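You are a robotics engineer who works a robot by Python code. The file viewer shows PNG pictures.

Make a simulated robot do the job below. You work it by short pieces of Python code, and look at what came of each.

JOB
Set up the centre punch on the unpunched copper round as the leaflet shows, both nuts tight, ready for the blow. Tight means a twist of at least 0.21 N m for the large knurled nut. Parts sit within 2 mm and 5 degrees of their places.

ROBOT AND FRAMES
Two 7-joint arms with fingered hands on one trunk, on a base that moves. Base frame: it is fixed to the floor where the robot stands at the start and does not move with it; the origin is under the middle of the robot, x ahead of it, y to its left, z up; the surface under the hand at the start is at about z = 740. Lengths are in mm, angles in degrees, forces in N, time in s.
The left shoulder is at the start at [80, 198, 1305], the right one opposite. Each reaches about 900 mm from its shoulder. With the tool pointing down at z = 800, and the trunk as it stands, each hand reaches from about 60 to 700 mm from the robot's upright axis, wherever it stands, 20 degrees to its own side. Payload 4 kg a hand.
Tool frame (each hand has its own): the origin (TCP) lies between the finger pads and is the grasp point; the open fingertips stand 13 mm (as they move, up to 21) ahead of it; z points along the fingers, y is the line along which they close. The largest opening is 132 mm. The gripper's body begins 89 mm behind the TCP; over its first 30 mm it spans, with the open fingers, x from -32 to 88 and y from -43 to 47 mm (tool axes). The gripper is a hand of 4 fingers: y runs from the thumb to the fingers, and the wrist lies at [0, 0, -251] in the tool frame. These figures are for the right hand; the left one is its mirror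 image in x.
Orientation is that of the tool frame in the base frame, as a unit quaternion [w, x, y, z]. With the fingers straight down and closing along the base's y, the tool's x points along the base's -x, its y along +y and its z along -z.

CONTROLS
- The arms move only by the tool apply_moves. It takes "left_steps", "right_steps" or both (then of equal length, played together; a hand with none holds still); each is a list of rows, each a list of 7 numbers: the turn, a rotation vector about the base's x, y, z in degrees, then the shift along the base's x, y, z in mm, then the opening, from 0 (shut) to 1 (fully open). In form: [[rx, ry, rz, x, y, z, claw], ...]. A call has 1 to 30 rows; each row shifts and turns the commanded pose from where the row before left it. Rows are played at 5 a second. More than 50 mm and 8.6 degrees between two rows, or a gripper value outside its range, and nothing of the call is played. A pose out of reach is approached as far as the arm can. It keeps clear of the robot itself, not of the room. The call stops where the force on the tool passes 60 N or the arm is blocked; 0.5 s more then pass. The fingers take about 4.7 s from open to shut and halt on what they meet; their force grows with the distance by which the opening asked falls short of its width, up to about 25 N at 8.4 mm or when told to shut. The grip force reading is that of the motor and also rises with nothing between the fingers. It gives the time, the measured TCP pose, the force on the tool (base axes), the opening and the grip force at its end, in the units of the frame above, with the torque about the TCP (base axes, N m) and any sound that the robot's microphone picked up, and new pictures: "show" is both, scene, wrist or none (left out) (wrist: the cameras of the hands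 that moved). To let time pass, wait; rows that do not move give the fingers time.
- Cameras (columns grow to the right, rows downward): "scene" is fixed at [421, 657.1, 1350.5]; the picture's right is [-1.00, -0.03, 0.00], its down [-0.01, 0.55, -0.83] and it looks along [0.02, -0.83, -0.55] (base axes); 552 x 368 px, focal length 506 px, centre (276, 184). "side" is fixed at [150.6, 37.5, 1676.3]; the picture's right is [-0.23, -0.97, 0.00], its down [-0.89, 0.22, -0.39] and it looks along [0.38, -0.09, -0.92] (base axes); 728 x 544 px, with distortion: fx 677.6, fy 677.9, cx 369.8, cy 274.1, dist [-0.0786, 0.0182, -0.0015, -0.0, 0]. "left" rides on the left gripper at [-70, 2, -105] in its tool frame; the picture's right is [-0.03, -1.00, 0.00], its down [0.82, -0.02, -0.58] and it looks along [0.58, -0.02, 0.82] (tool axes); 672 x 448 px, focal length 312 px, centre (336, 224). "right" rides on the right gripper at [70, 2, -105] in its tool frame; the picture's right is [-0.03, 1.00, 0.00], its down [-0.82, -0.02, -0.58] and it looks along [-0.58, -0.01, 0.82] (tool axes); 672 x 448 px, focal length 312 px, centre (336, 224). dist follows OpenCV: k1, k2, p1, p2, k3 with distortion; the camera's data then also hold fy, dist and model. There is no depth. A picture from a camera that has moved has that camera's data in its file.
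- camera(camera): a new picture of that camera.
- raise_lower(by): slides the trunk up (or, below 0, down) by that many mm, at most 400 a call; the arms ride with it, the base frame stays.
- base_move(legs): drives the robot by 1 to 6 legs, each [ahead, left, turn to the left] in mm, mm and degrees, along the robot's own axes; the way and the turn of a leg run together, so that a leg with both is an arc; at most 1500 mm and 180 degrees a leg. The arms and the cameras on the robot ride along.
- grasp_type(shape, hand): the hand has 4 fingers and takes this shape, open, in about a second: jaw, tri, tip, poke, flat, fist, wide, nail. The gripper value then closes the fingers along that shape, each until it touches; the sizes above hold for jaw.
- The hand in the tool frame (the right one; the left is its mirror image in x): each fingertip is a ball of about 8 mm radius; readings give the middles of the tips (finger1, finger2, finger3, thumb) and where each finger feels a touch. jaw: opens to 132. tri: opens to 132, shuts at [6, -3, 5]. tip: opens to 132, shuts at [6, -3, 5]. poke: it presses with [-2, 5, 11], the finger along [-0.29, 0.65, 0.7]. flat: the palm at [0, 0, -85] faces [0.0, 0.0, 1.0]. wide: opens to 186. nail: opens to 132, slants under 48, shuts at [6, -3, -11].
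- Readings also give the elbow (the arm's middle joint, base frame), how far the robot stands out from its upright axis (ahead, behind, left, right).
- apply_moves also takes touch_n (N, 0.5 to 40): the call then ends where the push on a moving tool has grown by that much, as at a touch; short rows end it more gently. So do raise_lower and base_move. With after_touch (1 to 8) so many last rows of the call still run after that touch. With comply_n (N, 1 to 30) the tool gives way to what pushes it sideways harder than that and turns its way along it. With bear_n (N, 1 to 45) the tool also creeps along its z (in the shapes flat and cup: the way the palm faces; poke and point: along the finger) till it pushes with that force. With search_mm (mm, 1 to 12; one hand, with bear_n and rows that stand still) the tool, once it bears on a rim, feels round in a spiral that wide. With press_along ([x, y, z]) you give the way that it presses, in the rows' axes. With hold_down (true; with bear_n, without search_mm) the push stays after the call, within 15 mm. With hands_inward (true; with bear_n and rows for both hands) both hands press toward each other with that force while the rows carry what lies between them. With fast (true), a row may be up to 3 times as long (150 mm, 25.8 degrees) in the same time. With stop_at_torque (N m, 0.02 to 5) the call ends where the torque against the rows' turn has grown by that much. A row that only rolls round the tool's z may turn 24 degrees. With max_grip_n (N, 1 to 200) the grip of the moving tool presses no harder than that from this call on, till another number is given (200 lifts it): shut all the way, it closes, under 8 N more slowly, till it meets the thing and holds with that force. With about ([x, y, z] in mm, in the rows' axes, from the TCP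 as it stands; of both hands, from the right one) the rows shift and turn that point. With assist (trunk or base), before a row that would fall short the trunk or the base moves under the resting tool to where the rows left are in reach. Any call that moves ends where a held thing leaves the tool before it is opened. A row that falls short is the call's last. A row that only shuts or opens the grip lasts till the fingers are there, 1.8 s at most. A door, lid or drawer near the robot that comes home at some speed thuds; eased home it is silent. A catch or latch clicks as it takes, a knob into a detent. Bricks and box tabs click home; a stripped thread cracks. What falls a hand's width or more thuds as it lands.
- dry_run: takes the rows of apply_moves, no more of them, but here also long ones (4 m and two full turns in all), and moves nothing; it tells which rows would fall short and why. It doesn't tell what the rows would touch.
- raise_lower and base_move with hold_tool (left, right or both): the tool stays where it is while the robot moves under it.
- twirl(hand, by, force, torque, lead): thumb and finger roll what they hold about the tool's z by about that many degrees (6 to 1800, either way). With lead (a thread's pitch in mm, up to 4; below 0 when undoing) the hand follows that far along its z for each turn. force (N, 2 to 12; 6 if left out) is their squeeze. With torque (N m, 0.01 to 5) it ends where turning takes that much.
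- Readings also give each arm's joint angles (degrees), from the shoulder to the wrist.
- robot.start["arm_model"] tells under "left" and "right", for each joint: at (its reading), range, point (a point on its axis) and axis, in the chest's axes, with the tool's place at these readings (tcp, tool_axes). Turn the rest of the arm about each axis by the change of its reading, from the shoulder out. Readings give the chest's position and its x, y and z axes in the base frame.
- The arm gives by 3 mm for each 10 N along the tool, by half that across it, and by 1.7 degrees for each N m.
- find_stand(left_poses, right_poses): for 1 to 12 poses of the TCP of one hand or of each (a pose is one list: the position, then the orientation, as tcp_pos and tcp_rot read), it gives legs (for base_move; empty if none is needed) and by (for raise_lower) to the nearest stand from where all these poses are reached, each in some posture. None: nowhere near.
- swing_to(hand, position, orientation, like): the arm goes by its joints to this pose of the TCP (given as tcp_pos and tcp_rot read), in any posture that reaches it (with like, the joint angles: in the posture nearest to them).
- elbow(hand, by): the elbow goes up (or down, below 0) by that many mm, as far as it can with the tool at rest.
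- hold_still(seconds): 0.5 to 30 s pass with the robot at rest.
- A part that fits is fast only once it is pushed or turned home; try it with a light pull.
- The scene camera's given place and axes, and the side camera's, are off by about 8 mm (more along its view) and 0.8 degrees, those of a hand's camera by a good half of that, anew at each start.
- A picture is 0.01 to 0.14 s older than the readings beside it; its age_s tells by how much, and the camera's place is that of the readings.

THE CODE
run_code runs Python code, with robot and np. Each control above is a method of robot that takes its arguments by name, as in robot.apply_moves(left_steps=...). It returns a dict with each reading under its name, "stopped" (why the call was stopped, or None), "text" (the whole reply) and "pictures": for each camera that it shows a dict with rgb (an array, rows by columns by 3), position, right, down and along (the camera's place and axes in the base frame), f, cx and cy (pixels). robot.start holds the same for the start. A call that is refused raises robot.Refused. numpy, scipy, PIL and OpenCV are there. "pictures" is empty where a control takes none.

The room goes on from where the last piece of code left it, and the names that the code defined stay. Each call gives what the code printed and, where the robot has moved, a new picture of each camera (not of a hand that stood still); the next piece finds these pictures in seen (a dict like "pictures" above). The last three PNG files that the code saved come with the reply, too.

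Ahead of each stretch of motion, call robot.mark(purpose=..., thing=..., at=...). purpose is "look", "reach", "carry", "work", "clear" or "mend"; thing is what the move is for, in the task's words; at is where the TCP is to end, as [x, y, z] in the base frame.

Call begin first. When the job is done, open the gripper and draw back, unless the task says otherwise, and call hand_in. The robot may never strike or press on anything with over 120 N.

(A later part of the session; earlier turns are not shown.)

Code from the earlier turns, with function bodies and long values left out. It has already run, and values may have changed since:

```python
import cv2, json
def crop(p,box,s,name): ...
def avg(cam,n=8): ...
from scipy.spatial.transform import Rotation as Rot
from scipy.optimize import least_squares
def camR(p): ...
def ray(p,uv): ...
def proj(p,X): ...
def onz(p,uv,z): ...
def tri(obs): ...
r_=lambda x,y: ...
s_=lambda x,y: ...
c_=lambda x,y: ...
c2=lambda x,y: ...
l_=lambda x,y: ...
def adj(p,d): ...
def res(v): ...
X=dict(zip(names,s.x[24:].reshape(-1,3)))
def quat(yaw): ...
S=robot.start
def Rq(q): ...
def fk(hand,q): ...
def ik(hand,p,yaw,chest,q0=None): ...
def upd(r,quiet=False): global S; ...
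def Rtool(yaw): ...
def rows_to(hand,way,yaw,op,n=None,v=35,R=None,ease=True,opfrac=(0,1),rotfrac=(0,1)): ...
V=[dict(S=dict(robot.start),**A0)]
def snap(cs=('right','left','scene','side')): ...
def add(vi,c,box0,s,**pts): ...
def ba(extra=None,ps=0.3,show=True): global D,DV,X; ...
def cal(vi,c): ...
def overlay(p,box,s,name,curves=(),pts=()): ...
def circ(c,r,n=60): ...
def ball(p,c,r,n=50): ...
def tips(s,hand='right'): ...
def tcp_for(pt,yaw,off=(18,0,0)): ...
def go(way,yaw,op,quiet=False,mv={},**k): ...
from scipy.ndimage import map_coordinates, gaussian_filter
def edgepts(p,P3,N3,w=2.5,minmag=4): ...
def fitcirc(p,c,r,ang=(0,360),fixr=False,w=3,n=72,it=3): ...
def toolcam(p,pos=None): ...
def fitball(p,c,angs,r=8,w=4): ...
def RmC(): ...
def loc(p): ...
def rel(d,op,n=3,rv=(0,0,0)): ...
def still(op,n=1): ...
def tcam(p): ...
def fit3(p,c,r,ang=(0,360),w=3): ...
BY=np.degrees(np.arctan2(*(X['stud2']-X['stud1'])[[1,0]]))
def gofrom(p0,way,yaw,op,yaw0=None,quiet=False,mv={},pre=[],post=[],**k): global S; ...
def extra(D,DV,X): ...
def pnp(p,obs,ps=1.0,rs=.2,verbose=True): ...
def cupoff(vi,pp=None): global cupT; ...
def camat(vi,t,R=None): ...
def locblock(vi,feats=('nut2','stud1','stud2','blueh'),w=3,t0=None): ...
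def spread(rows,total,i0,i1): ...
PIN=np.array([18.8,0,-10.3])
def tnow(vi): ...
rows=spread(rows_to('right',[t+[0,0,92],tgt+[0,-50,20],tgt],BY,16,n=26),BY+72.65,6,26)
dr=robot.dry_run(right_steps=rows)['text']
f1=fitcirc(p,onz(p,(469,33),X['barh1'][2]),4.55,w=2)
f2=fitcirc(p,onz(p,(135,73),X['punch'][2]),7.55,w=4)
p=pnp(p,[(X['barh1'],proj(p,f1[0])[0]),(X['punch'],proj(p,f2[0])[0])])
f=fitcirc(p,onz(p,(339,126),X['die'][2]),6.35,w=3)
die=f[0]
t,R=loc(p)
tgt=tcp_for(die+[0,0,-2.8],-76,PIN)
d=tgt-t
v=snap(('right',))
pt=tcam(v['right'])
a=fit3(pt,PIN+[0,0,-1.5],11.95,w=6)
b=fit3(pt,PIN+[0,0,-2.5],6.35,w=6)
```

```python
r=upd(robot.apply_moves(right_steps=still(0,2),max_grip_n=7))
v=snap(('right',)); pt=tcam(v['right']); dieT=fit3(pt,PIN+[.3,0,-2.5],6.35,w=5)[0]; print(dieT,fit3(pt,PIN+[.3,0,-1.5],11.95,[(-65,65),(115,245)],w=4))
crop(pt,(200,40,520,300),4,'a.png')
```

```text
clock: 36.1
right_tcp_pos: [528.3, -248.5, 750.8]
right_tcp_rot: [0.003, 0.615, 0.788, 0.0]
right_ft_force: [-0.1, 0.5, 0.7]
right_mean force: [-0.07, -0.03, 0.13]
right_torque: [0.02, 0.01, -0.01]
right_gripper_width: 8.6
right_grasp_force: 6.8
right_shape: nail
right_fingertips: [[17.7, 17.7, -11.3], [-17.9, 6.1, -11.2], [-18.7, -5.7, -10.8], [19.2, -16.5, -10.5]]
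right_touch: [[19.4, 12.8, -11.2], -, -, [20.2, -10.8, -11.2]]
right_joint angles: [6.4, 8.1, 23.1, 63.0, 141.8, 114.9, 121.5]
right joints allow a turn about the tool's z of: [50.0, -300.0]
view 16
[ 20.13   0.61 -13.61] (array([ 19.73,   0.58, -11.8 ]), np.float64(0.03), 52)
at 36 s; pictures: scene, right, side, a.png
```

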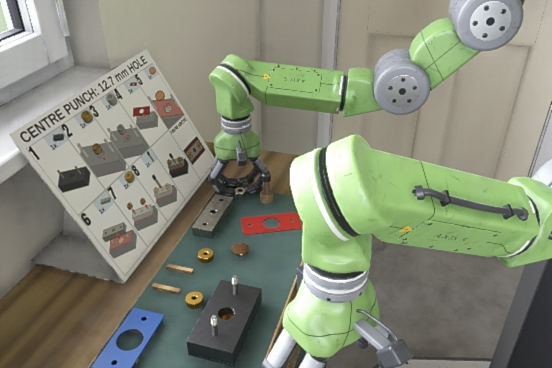

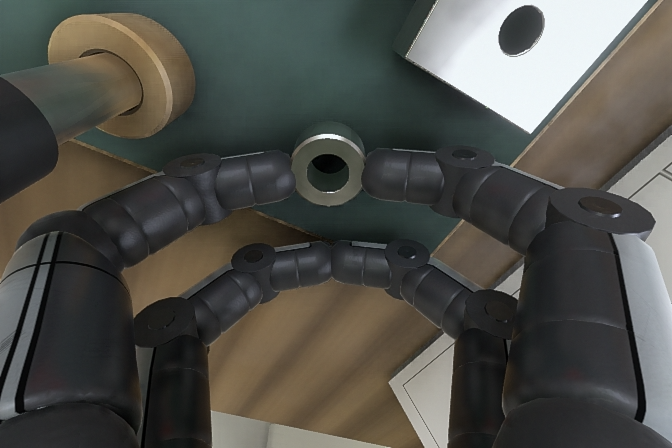

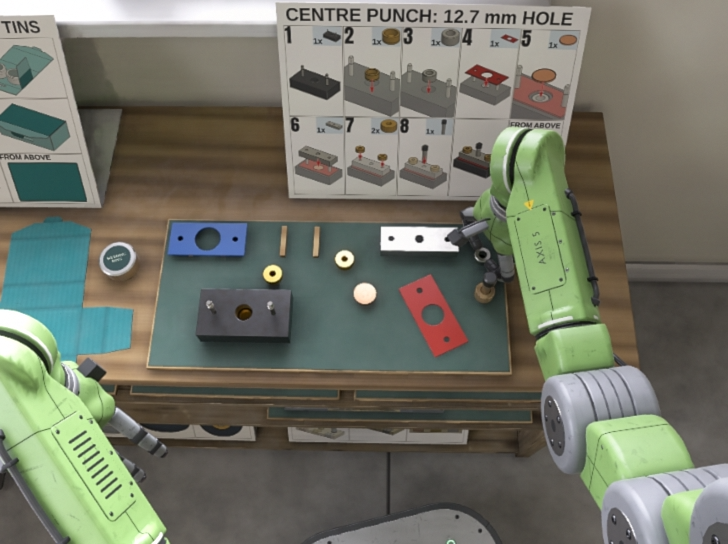

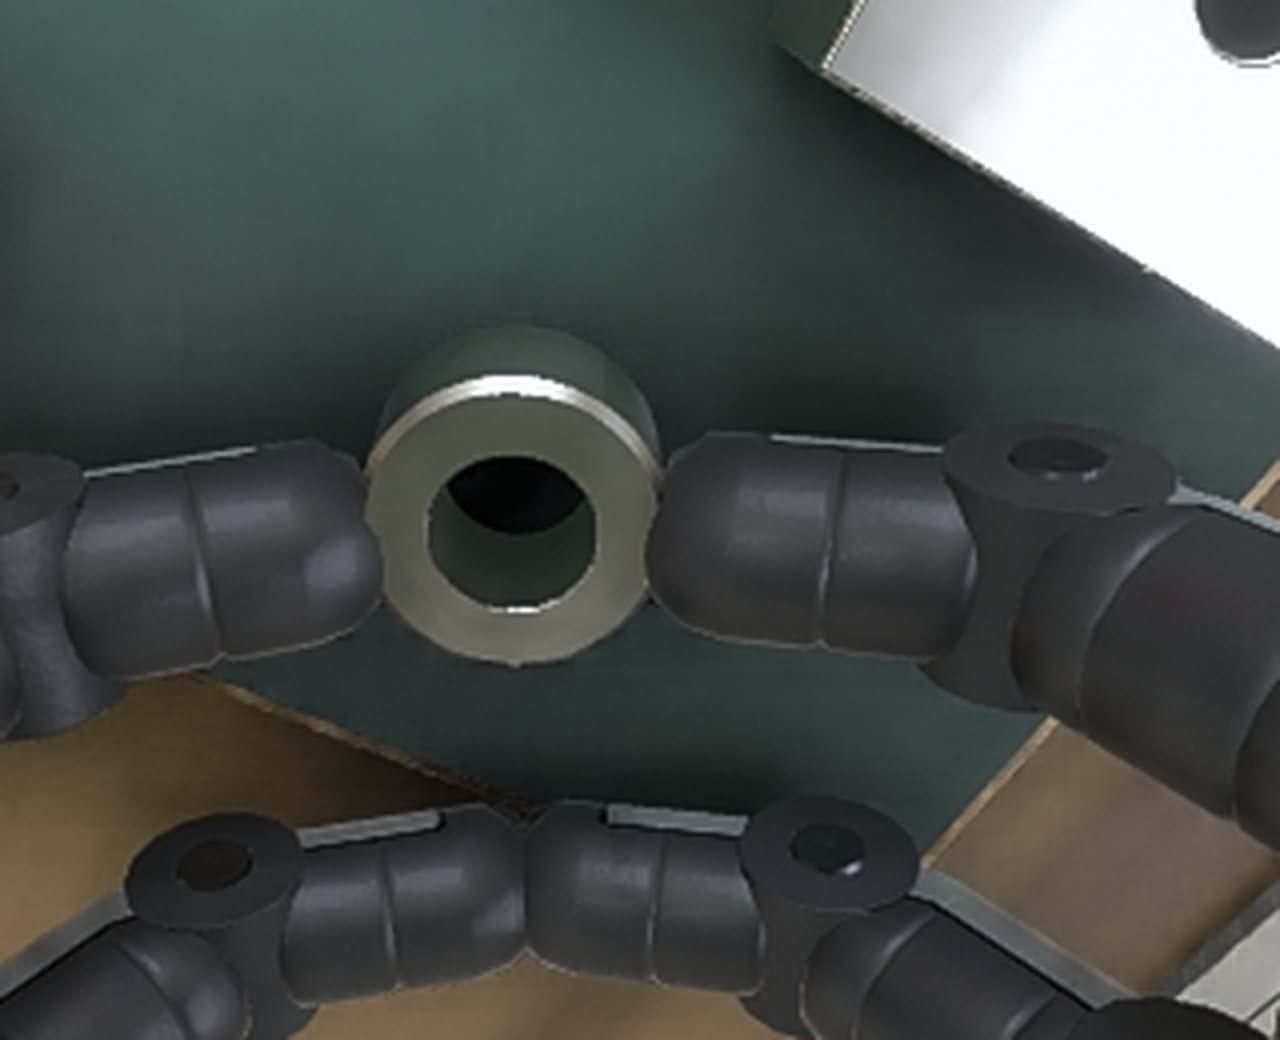

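```python
YD=BY-117.5
t=die-Rtool(-76).apply([19.0,-.3,-12.6])
tgt=tcp_for([*X['bore'][:2],822],YD,(19.8,.3,0))
robot.mark(purpose='carry',thing='steel die',at=tgt.tolist())
r=upd(robot.apply_moves(right_steps=rel([0,0,14],0,3)))
v=snap(('right',)); pt=tcam(v['right']); dieT=fit3(pt,dieT,6.35,w=5)[0]; print(dieT,fit3(pt,dieT+[0,0,1],11.95,[(-65,65),(115,245)],w=4))
crop(pt,(200,40,520,300),4,'a.png')
t=t+[0,0,14]; print(t,tnow(17))
```

```text
clock: 37.0
right_tcp_pos: [527.7, -247.8, 765.4]
right_tcp_rot: [0.003, 0.615, 0.788, 0.001]
right_ft_force: [0.9, -0.3, 0.0]
right_torque: [-0.01, 0.03, 0.0]
right_gripper_width: 8.5
right_grasp_force: 7.2
right_shape: nail
right_fingertips: [[17.7, 17.7, -11.3], [-17.9, 6.1, -11.2], [-18.7, -5.7, -10.8], [18.1, -16.3, -10.9]]
right_touch: [[20.3, 12.7, -10.8], -, -, [18.7, -11.0, -10.7]]
right_joint angles: [6.4, 7.0, 25.1, 64.3, 140.0, 118.3, 119.6]
right joints allow a turn about the tool's z of: [50.0, -300.0]
view 17
[ 20.6    0.86 -14.41] (array([ 19.94,   0.8 , -12.24]), np.float64(0.03), 50)
[ 527.75 -246.58  764.94] [ 527.61 -246.33  764.64]
at 37 s; pictures: scene, right, side, a.png
```

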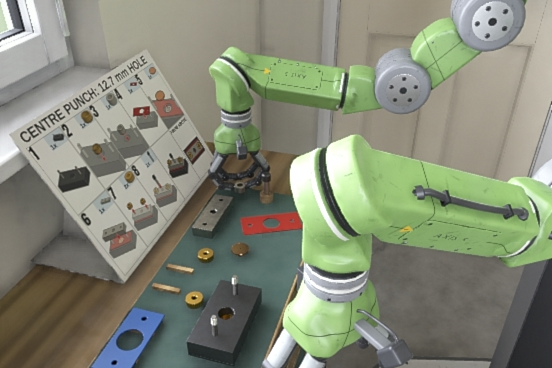

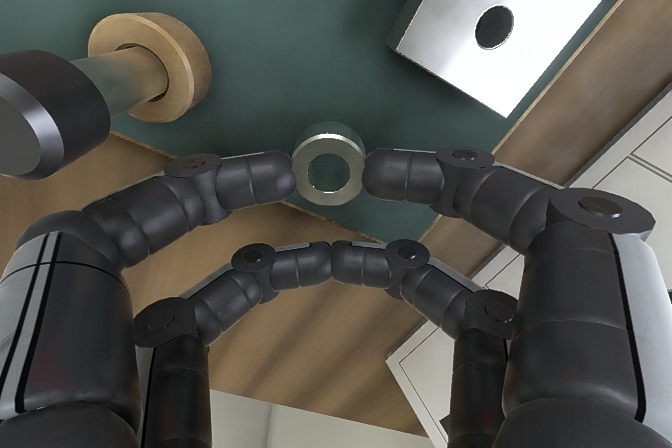

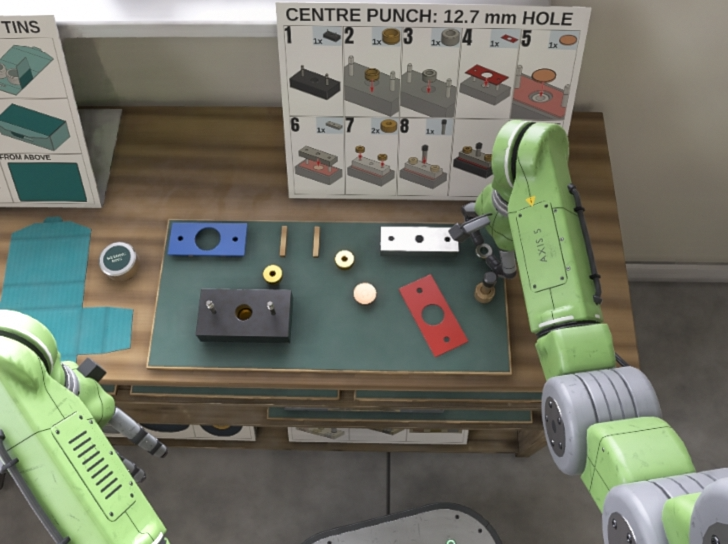

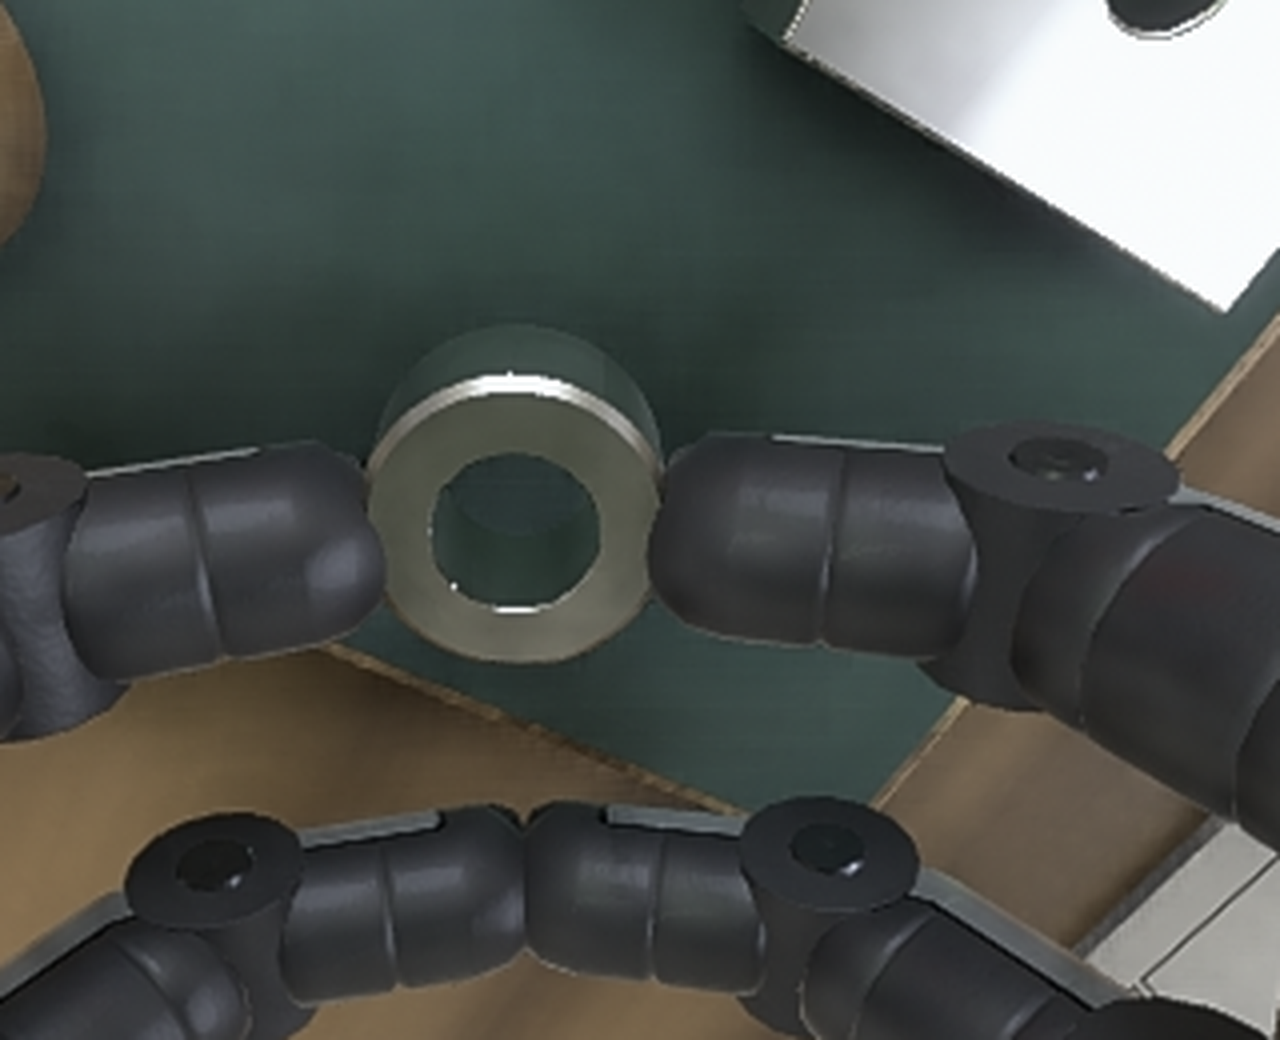

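```python
S['right_tcp_pos']=list(t)
rows=spread(rows_to('right',[t+[0,0,78],tgt+[0,-50,20],tgt],YD,0,n=22),YD+76,6,21)
print(np.cumsum(np.array(rows),0)[:8,2:6])
dr=robot.dry_run(right_steps=rows)['text']; print(dr)
if dr.startswith('every'):
    upd(robot.apply_moves(right_steps=rows+still(0,1)))
    v=snap(); p=cal(18,'right')
    overlay(p,(0,0,672,448),2,'a.png',[circ(X['bore'],12.3)],[X[k] for k in ['baseA','baseB','baseC','baseD','stud1','stud2','nut2','nut1','cu','blueh']])
    crop(v['left'],(250,290,430,448),7,'c.png')
```

```text
[[ 0.    0.    0.    2.6 ]
 [ 0.    0.    0.   10.07]
 [ 0.    0.    0.   21.92]
 [ 0.    0.    0.   37.67]
 [ 0.   -0.02  2.05 56.55]
 [ 0.   -0.14 15.9  73.19]
 [ 0.87 -0.36 39.49 77.88]
 [ 2.61 -0.59 65.96 77.8 ]]
every row is in reach
right fingertips at the last pose, as now bent (base frame): [[524.0, 143.0, 832.0], [543.0, 110.0, 832.0], [535.0, 101.0, 832.0], [500.0, 117.0, 832.0]]
clock: 41.7
right_tcp_pos: [524.5, 118.1, 822.3]
right_tcp_rot: [0.002, 0.359, 0.933, -0.003]
right_ft_force: [0.3, 1.2, 0.0]
right_torque: [0.01, 0.01, 0.04]
right_gripper_width: 8.5
right_grasp_force: 6.8
right_shape: nail
right_fingertips: [[17.7, 17.7, -11.3], [-17.9, 6.1, -11.2], [-18.7, -5.7, -10.8], [18.1, -16.3, -10.9]]
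right_touch: [[20.7, 12.9, -11.3], -, -, [20.8, -11.5, -10.5]]
right_joint angles: [-35.5, 31.8, 15.5, 48.7, 139.7, 118.5, 127.6]
right joints allow a turn about the tool's z of: [40.0, -310.0]
view 18
at 42 s; pictures: scene, right, side, a.png, c.png
```

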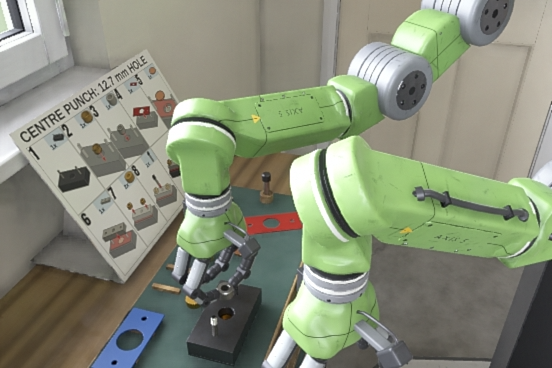

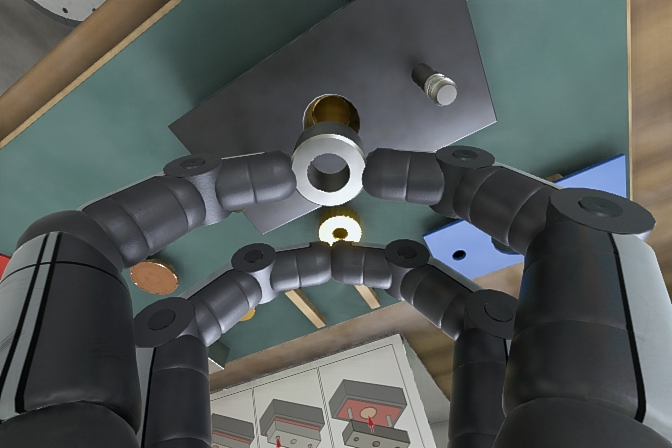

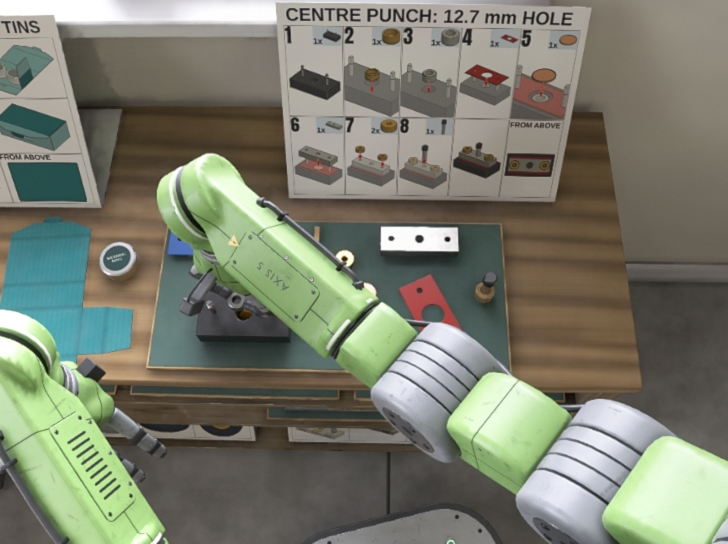

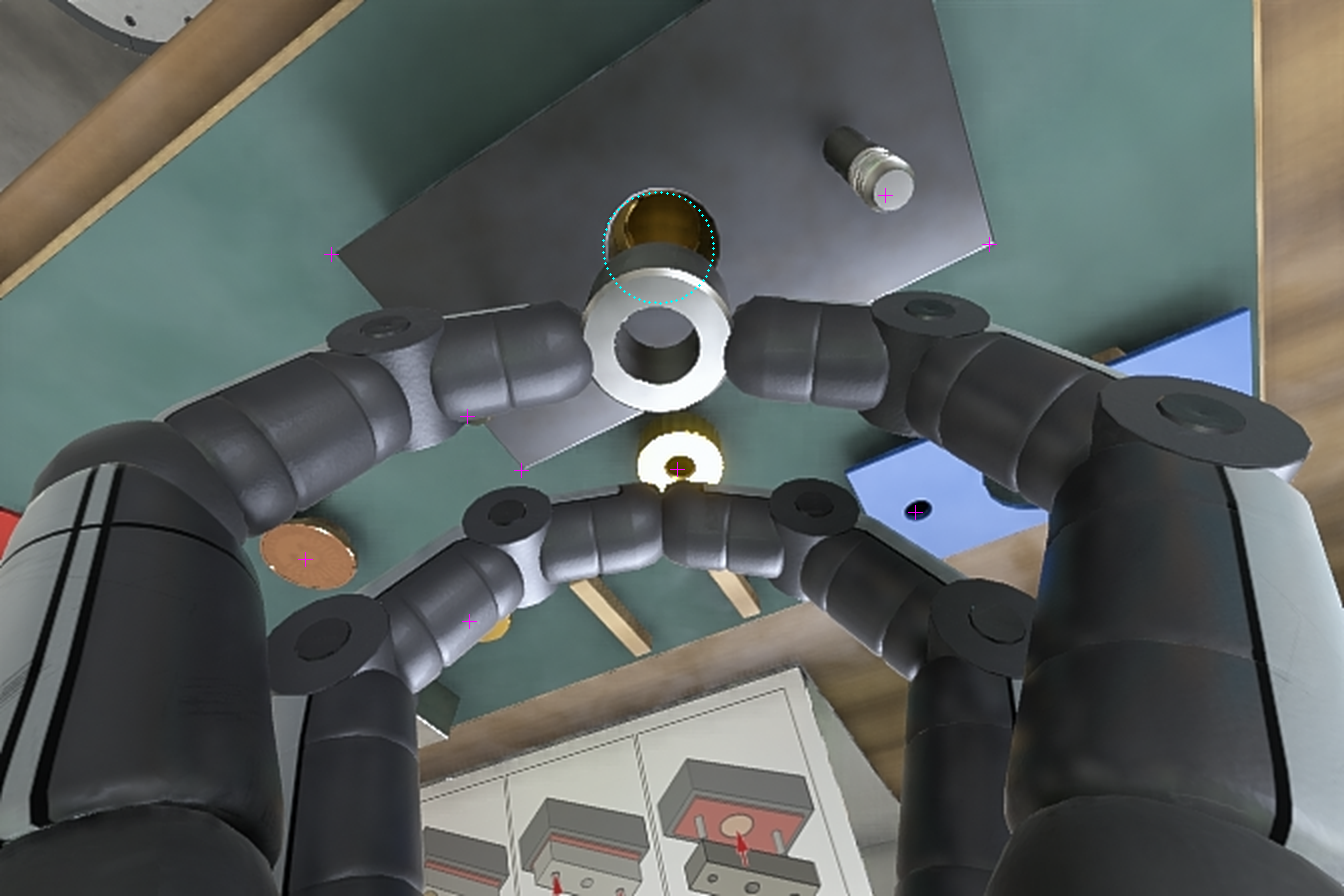

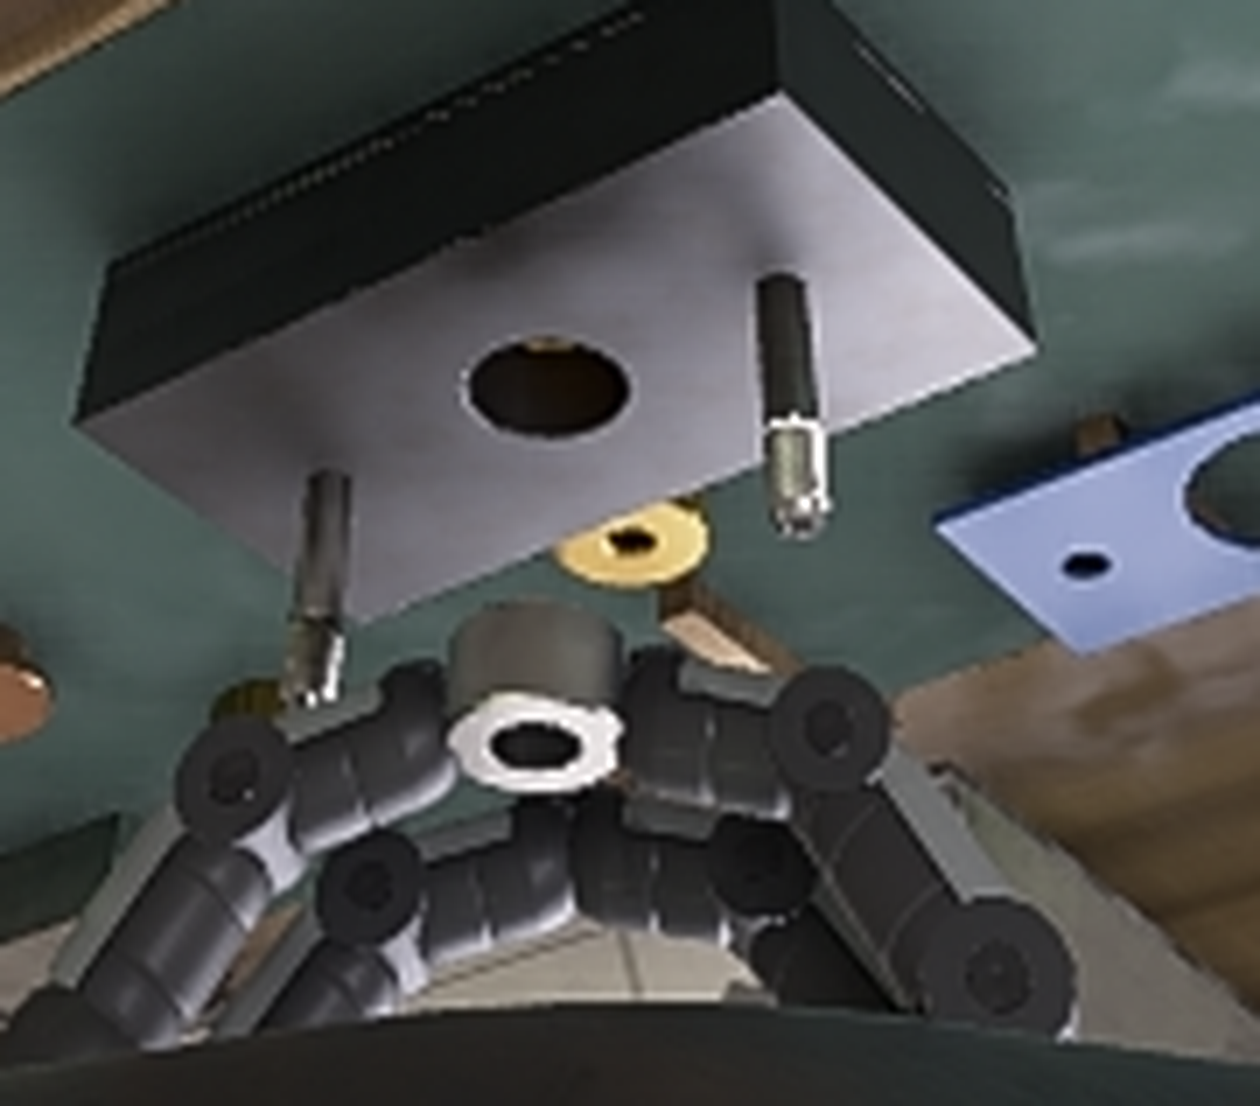

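```python
def edges2(p,P3,T3,w,minmag=5):
    im=p['rgb'].astype(float); u=proj(p,P3); t=proj(p,P3+.1*T3)-u; t/=np.linalg.norm(t,axis=1)[:,None]; n=np.stack([-t[:,1],t[:,0]],1)
    ss=np.arange(-w-1,w+1.01,.25); pr=0
    for o in(-.7,0,.7):
        q=u[:,None,:]+ss[None,:,None]*n[:,None,:]+o*t[:,None,:]-.5
        pr=pr+np.stack([map_coordinates(im[...,c],[q[...,1],q[...,0]],order=1,mode='nearest') for c in range(3)],2)/3
    G=np.linalg.norm(pr[:,4:]-pr[:,:-4],axis=2); s2=ss[2:-2]; idx=[];E=[]
    for j,g in enumerate(G):
        i=g.argmax()
        if g[i]<minmag or i<2 or i>len(g)-3: continue
        sl=slice(max(0,i-4),i+5); ww=np.clip(g[sl]-g[i]*.5,0,None); idx.append(j); E.append(u[j]+n[j]*(ww*s2[sl]).sum()/ww.sum())
    idx=np.array(idx,int); return idx,np.array(E).reshape(-1,2),n[idx]
def fmask(vi,extra=()):
    s=V[vi]['S']; pt=tcam(V[vi]['right']); M=np.zeros((448,672),np.uint8)
    def bl(c,r): cv2.fillConvexPoly(M,cv2.convexHull(proj(pt,ball(pt,np.array(c,float),r,20)).astype(np.int32)),1)
    for tp in np.array(s['right_fingertips']):
        sg=np.sign(tp[1]); a=tp+[0,sg*21,-12]; b=np.array([tp[0],sg*(abs(a[1])*.75+25),-52]); c=np.array([tp[0],sg*38,-100])
        for u in np.linspace(0,1,6): bl(tp+(a-tp)*u,9.5+2.5*u); bl(a+(b-a)*u,13); bl(b+(c-b)*u*.6,15)
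    for c,r in extra: bl(c,r)
    M[:3]=M[-3:]=1; M[:,:3]=M[:,-3:]=1
    return M
def mline(a,b,st=2.):
    a=np.array(a,float);b=np.array(b,float);L=np.linalg.norm(b-a); u=np.arange(2,L-1.9,st)/L; return a+u[:,None]*(b-a),np.tile((b-a)/L,(len(u),1))
def mcirc(c,r,n=40,ang=(0,360)):
    a=np.radians(np.linspace(*ang,n,endpoint=False)); return np.array(c)+r*np.stack([np.cos(a),np.sin(a),0*a],1),np.stack([-np.sin(a),np.cos(a),0*a],1)
def vis(p,P3,M):
    u=proj(p,P3).astype(int); h,w=M.shape; ok=(u[:,0]>=0)&(u[:,0]<w)&(u[:,1]>=0)&(u[:,1]<h)&(((P3-p['position'])@camR(p))[:,2]>10); ok[ok]=M[u[ok,1],u[ok,0]]==0; return ok
def locedge(vi,model,M,ws=(8,4,2,1.5),p0=None,rep=True):
    pc=cal(vi,'right'); P3=np.vstack([m[0] for m in model.values()]); T3=np.vstack([m[1] for m in model.values()]); lab=np.concatenate([[k]*len(m[0]) for k,m in model.items()])
    p=camat(vi,tnow(vi)) if p0 is None else p0; d=np.r_[camR(pc).T@(p['position']-pc['position']),0,0,0]
    for w in ws:
        ok=np.where(vis(p,P3,M))[0]; i,E,n=edges2(p,P3[ok],T3[ok],w); i=ok[i]
        s=least_squares(lambda d:np.r_[((proj(adj(pc,d),P3[i])-E)*n).sum(1)/max(.4,w/4),d/np.array([1.]*3+[.12]*3)],d,loss='cauchy'); d=s.x; p=adj(pc,d)
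    e=((proj(p,P3[i])-E)*n).sum(1)
    if rep: print('edge fit',d,{str(k):(int((lab[i]==k).sum()),round(float(np.median(e[lab[i]==k])),2),round(float(e[lab[i]==k].std()),2)) for k in set(lab[i])})
    return p
def blockmodel():
    return dict(AB=mline(X['baseA'],X['baseB']),BC=mline(X['baseB'],X['baseC']),CD=mline(X['baseC'],X['baseD']),DA=mline(X['baseD'],X['baseA']),s1=mcirc(X['stud1'],3,30),s2=mcirc(X['stud2'],3,30),bore=mcirc(X['bore'],12.35,80),cu=mcirc(X['cu'],16.3),bh=mcirc(X['blueh'],4.5,20))
M=fmask(18,[(dieT+[0,0,7],14.5)])
p=cal(18,'right'); p=pnp(p,[(X['baseB'],(168,126.3)),(X['baseD'],(497,121)),(X['baseA'],(262.5,234)),(X['stud2'],(446.5,94.3)),(X['blueh'],(459,255))])
p=locedge(18,blockmodel(),M,ws=(2,1.5),p0=p); t,R=loc(p); print(t,np.degrees((R*Rtool(YD).inv()).as_rotvec()))
for k,r,ang in(('stud2',3,(0,360)),('cu',16.3,(0,360)),('blueh',4.5,(0,360)),('bore',12.35,(50,230))): print(k,fitcirc(p,X[k],r,ang,w=1.5),X[k])
def fitpose(pt,model,M,x0,prior,ws=(4,2,1.5),rep=True):
    """pose of a held thing in the frame of pt: x=[pos, rotvec deg]"""
    P3=np.vstack([m[0] for m in model.values()]); T3=np.vstack([m[1] for m in model.values()]); lab=np.concatenate([[k]*len(m[0]) for k,m in model.items()])
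    x0=np.array(x0,float); x=x0.copy(); Rr=lambda x:Rot.from_rotvec(np.radians([x[3],x[4],0]))*Rot.from_euler('z',x[5],degrees=True)
    for w in ws:
        Q=Rr(x).apply(P3)+x[:3]; ok=np.where(vis(pt,Q,M))[0]; i,E,n=edges2(pt,Q[ok],Rr(x).apply(T3[ok]),w); i=ok[i]
        s=least_squares(lambda x:np.r_[((proj(pt,Rr(x).apply(P3[i])+x[:3])-E)*n).sum(1)/max(.3,w/5),(x-x0)/np.array(prior)],x,loss='cauchy'); x=s.x
    e=((proj(pt,Rr(x).apply(P3[i])+x[:3])-E)*n).sum(1)
    if rep: print('pose',x,{str(k):(int((lab[i]==k).sum()),round(float(np.median(e[lab[i]==k])),2),round(float(e[lab[i]==k].std()),2)) for k in set(lab[i])})
    return x,Rr(x),Rr(x).apply(P3)+x[:3]
diem=dict(hole=mcirc([0,0,0],6.45,50),top=mcirc([0,0,0],11.2,30,(-70,70)),far=mcirc([0,0,.8],12,40,(110,250)),near=mcirc([0,0,.8],12,30,(-70,70)),bot=mcirc([0,0,13.2],12,40,(-70,70)),hb=mcirc([0,0,14],6.45,20,(130,230)))
for vi in(12,15,16,18):
    pt=tcam(V[vi]['right']); c=fit3(pt,[19.8,0,-12.8],6.45,w=6)[0]; x,Rx,Q=fitpose(pt,diem,fmask(vi),[*c,0,0,0],[3,3,3,5,5,.01])
overlay(pt,(275,110,385,215),10,'a.png',[Q])
```

```text
pnp [-1.51  0.83  0.06  0.04  0.14  0.15] [ 0.1 -0.5  0.  -0.6 -0.1  0.2 -0.1  0.6  0.2  0. ]
edge fit [-1.19 -0.02  0.75 -0.17  0.07  0.17] {'cu': (15, 0.09, 0.5), 'BC': (44, 0.26, 0.7), 'bore': (40, -0.14, 0.58), 'AB': (10, -0.18, 0.35), 'DA': (29, 0.67, 0.19), 'bh': (18, 0.04, 0.2), 'CD': (20, -0.25, 0.38), 's2': (30, 0.08, 0.34)}
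[523.45 119.   820.09] [-0.3  -0.12 -0.03]
stud2 (array([520.99, 172.35, 817.1 ]), np.float64(2.98), np.float64(0.02), 71) [520.98 172.3  817.1 ]
cu (array([506.24, -41.47, 759.62]), np.float64(16.41), np.float64(0.14), 70) [506.22 -42.22 759.62]
blueh (array([638.4 , 127.23, 759.44]), np.float64(4.42), np.float64(0.03), 72) [638.46 127.41 759.44]
bore (array([510.86, 131.96, 780.49]), np.float64(12.41), np.float64(0.05), 30) [510.43 131.99 780.49]
pose [ 19.03  -0.23 -10.16  -0.22  -0.44   0.  ] {'near': (28, 0.19, 0.15), 'hb': (20, 0.25, 0.12), 'hole': (50, -0.12, 0.24), 'top': (29, -0.2, 0.31), 'far': (40, -0.35, 0.43), 'bot': (26, 0.14, 0.26)}
pose [ 18.55  -0.35 -11.71   0.15  -0.31   0.  ] {'near': (27, 0.2, 0.12), 'hb': (20, 0.26, 0.09), 'hole': (50, -0.1, 0.26), 'top': (30, -0.16, 0.42), 'far': (40, -0.34, 0.42), 'bot': (28, 0.13, 0.29)}
pose [ 19.46   0.56 -12.19  -1.1   -0.53   0.  ] {'near': (24, 0.16, 0.13), 'hb': (20, 0.34, 0.13), 'hole': (50, -0.02, 0.22), 'top': (24, -0.21, 0.19), 'far': (31, -0.29, 0.25), 'bot': (38, 0.13, 0.36)}
pose [ 19.65   0.79 -12.48  -0.39  -0.68  -0.  ] {'near': (25, 0.1, 0.15), 'hb': (20, 0.64, 0.11), 'hole': (50, 0.12, 0.24), 'top': (25, -0.27, 0.42), 'far': (29, -0.38, 0.3), 'bot': (39, 0.03, 0.14)}
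at 42 s; pictures: a.png
```

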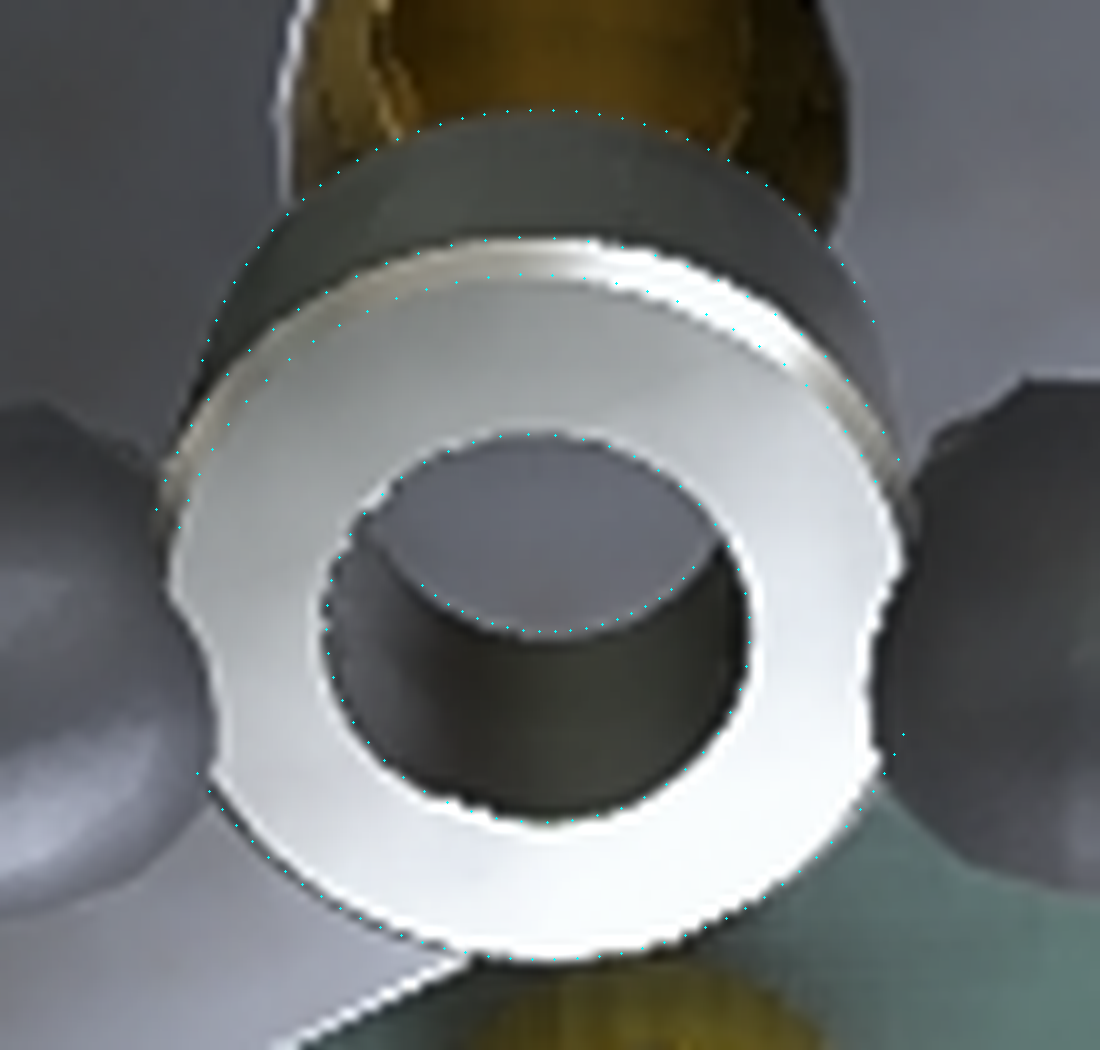

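```python
BORE=X['bore']+[.15,0,0]
bot=t+R.apply(x[:3]+Rx.apply([0,0,14])); d=BORE+[0,0,2.5]-bot; print(d,[R.inv().apply(X[k]-t-d) for k in('stud1','stud2')])
robot.mark(purpose='carry',thing='steel die',at=(t+d).tolist())
upd(robot.apply_moves(right_steps=rel([d[0],d[1],-6],0,1)+[[0,0,0,0,0,(d[2]+6)*k,0] for k in(.35,.33,.22,.1)]+still(0,1)))
def dieoff():
    global x,Rx,t,R,p
    v=snap(('right','left')); vi=len(V)-1; pt=tcam(v['right'])
    x,Rx,Q=fitpose(pt,diem,fmask(vi),x,[3,3,3,5,5,.01])
    m=blockmodel(); m['bore']=mcirc(BORE,12.35,80)
    p=locedge(vi,m,fmask(vi,[(x[:3]+[0,0,7],14)])); t,R=loc(p)
    d=BORE-(t+R.apply(x[:3]+Rx.apply([0,0,14]))); print('tcp',t,np.degrees((R*Rtool(YD).inv()).as_rotvec()),'to go',d)
    overlay(p,(275,105,385,215),9,'a.png',[circ(BORE,12.3)])
    overlay(cal(1,'left'),(295,325,365,385),14,'b.png',[circ(BORE,12.3),t+R.apply(Q)])
    return d
d=dieoff()
```

```text
[  0.97  -0.73 -35.47] [array([  0.02, -36.45, -32.49]), array([ 38.65,  37.67, -32.78])]
clock: 43.0
right_tcp_pos: [526.8, 117.9, 785.4]
right_tcp_rot: [0.001, 0.36, 0.933, 0.002]
right_ft_force: [-0.4, 0.0, -0.8]
right_torque: [-0.02, -0.03, -0.01]
right_gripper_width: 8.5
right_grasp_force: 7.8
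right_shape: nail
right_fingertips: [[17.7, 17.7, -11.3], [-17.9, 6.1, -11.2], [-18.7, -5.7, -10.8], [18.1, -16.3, -10.9]]
right_touch: [[19.8, 13.4, -10.8], -, -, [20.0, -11.1, -11.7]]
right_joint angles: [-35.3, 34.3, 10.0, 45.7, 144.9, 109.1, 132.3]
right joints allow a turn about the tool's z of: [40.0, -310.0]
view 19
pose [ 19.63   0.78 -12.48  -0.68  -0.55  -0.  ] {'near': (25, 0.24, 0.16), 'hb': (18, 0.5, 0.24), 'hole': (50, 0.06, 0.2), 'top': (25, -0.15, 0.49), 'far': (30, -0.43, 0.19), 'bot': (38, 0.03, 0.21)}
edge fit [-0.39 -1.19 -1.17  0.28 -0.1  -0.  ] {'s1': (28, 0.05, 0.29), 'BC': (43, -0.11, 0.58), 'bore': (25, -0.23, 0.54), 'AB': (6, 0.07, 0.94), 'DA': (19, 0.18, 0.3), 'bh': (4, -0.59, 0.3), 'CD': (22, -0.64, 0.65), 's2': (30, -0.19, 0.15)}
tcp [525.19 117.93 784.83] [ 0.2  -0.01  0.12] to go [-0.76  0.31 -2.87]
at 43 s; pictures: scene, right, side, a.png, b.png
```

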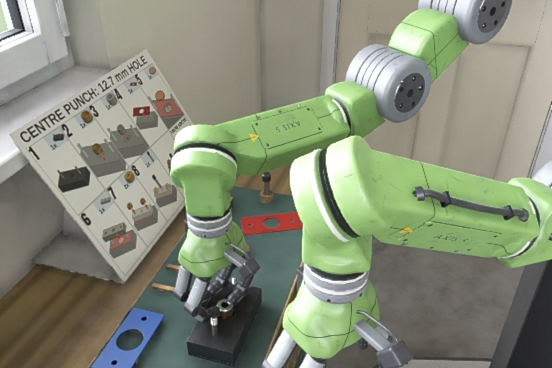

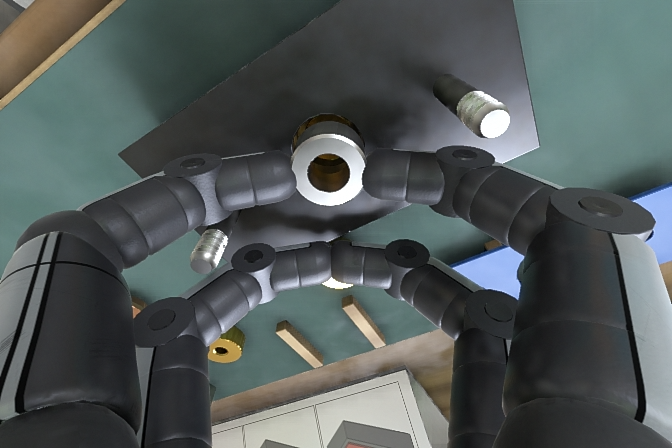

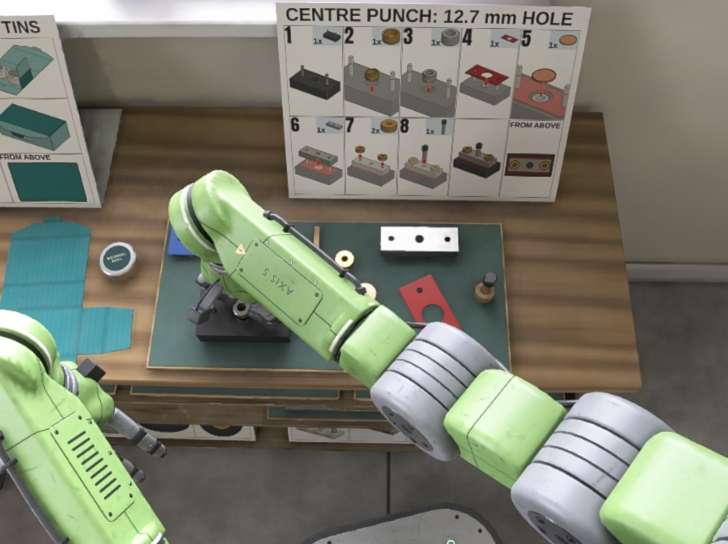

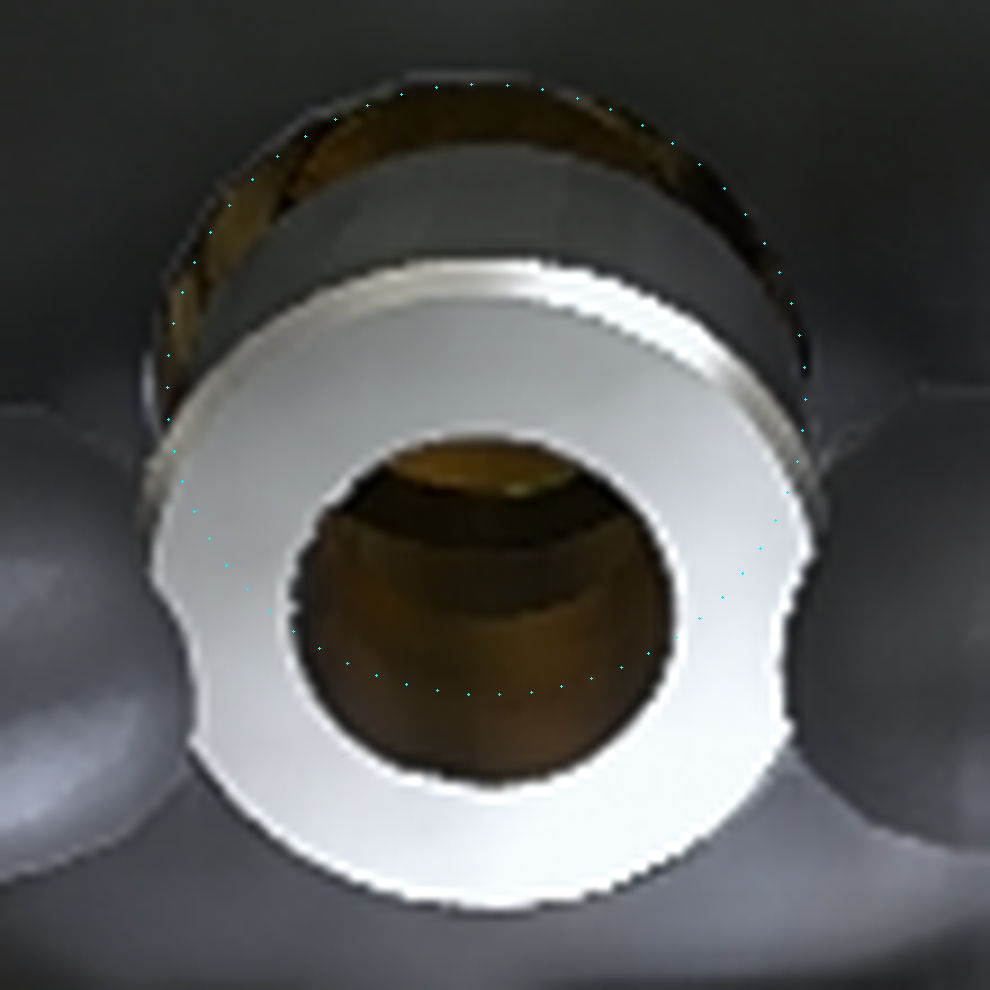

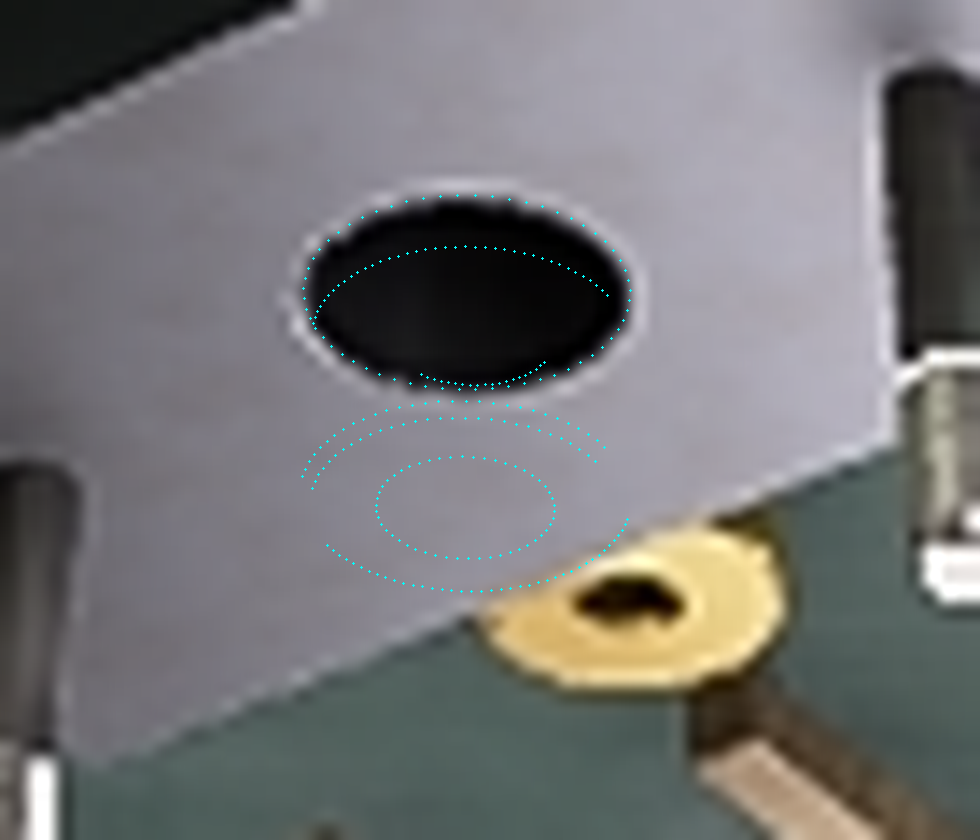

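```python
def lcam(vi):
    q=cal(1,'left'); q['rgb']=V[vi]['left']['rgb']; return q
def dieoff():
    global x,Rx,t,R,p
    v=snap(('right','left')); vi=len(V)-1; pt=tcam(v['right'])
    x,Rx,Q=fitpose(pt,diem,fmask(vi),x,[3,3,3,5,5,.01])
    m=blockmodel(); m['bore']=mcirc(BORE,12.35,80)
    p=locedge(vi,m,fmask(vi,[(x[:3]+[0,0,7],14)])); t,R=loc(p)
    d=BORE-(t+R.apply(x[:3]+Rx.apply([0,0,14]))); print('tcp',t,np.degrees((R*Rtool(YD).inv()).as_rotvec()),'to go',d)
    overlay(p,(275,105,385,215),9,'a.png',[circ(BORE,12.3)])
    overlay(lcam(vi),(295,325,365,385),12,'b.png',[circ(BORE,12.3),t+R.apply(Q)])
    return d
upd(robot.apply_moves(right_steps=rel([-.65,.2,-2.4],0,2)))
d=dieoff()
```

```text
clock: 43.7
right_tcp_pos: [526.5, 116.6, 784.1]
right_tcp_rot: [0.001, 0.36, 0.933, 0.001]
right_ft_force: [-0.3, 0.2, -0.4]
right_torque: [0.03, 0.02, -0.04]
right_gripper_width: 8.5
right_grasp_force: 6.8
right_shape: nail
right_fingertips: [[17.7, 17.7, -11.3], [-17.9, 6.1, -11.2], [-18.7, -5.7, -10.8], [18.1, -16.3, -10.9]]
right_touch: [[19.7, 12.2, -10.9], -, -, [20.0, -10.3, -11.0]]
right_joint angles: [-35.3, 34.3, 9.7, 45.6, 145.1, 108.6, 132.6]
right joints allow a turn about the tool's z of: [40.0, -310.0]
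view 20
pose [ 19.63   0.77 -12.48  -0.61  -0.49  -0.  ] {'near': (25, 0.22, 0.17), 'hb': (17, 0.53, 0.17), 'hole': (50, 0.03, 0.19), 'top': (25, -0.13, 0.5), 'far': (30, -0.4, 0.19), 'bot': (39, 0.05, 0.32)}
edge fit [-0.69 -0.51 -0.27  0.07  0.02 -0.05] {'s1': (29, 0.12, 0.32), 'BC': (43, 0.15, 0.68), 'bore': (23, -0.01, 0.39), 'AB': (5, 1.51, 1.05), 'DA': (15, 0.36, 0.25), 'bh': (1, -1.46, 0.0), 'CD': (20, -0.34, 0.63), 's2': (30, -0.17, 0.22)}
tcp [525.12 117.75 782.74] [ 0.16 -0.19  0.07] to go [-0.67  0.49 -0.72]
at 44 s; pictures: scene, side, a.png, b.png
```

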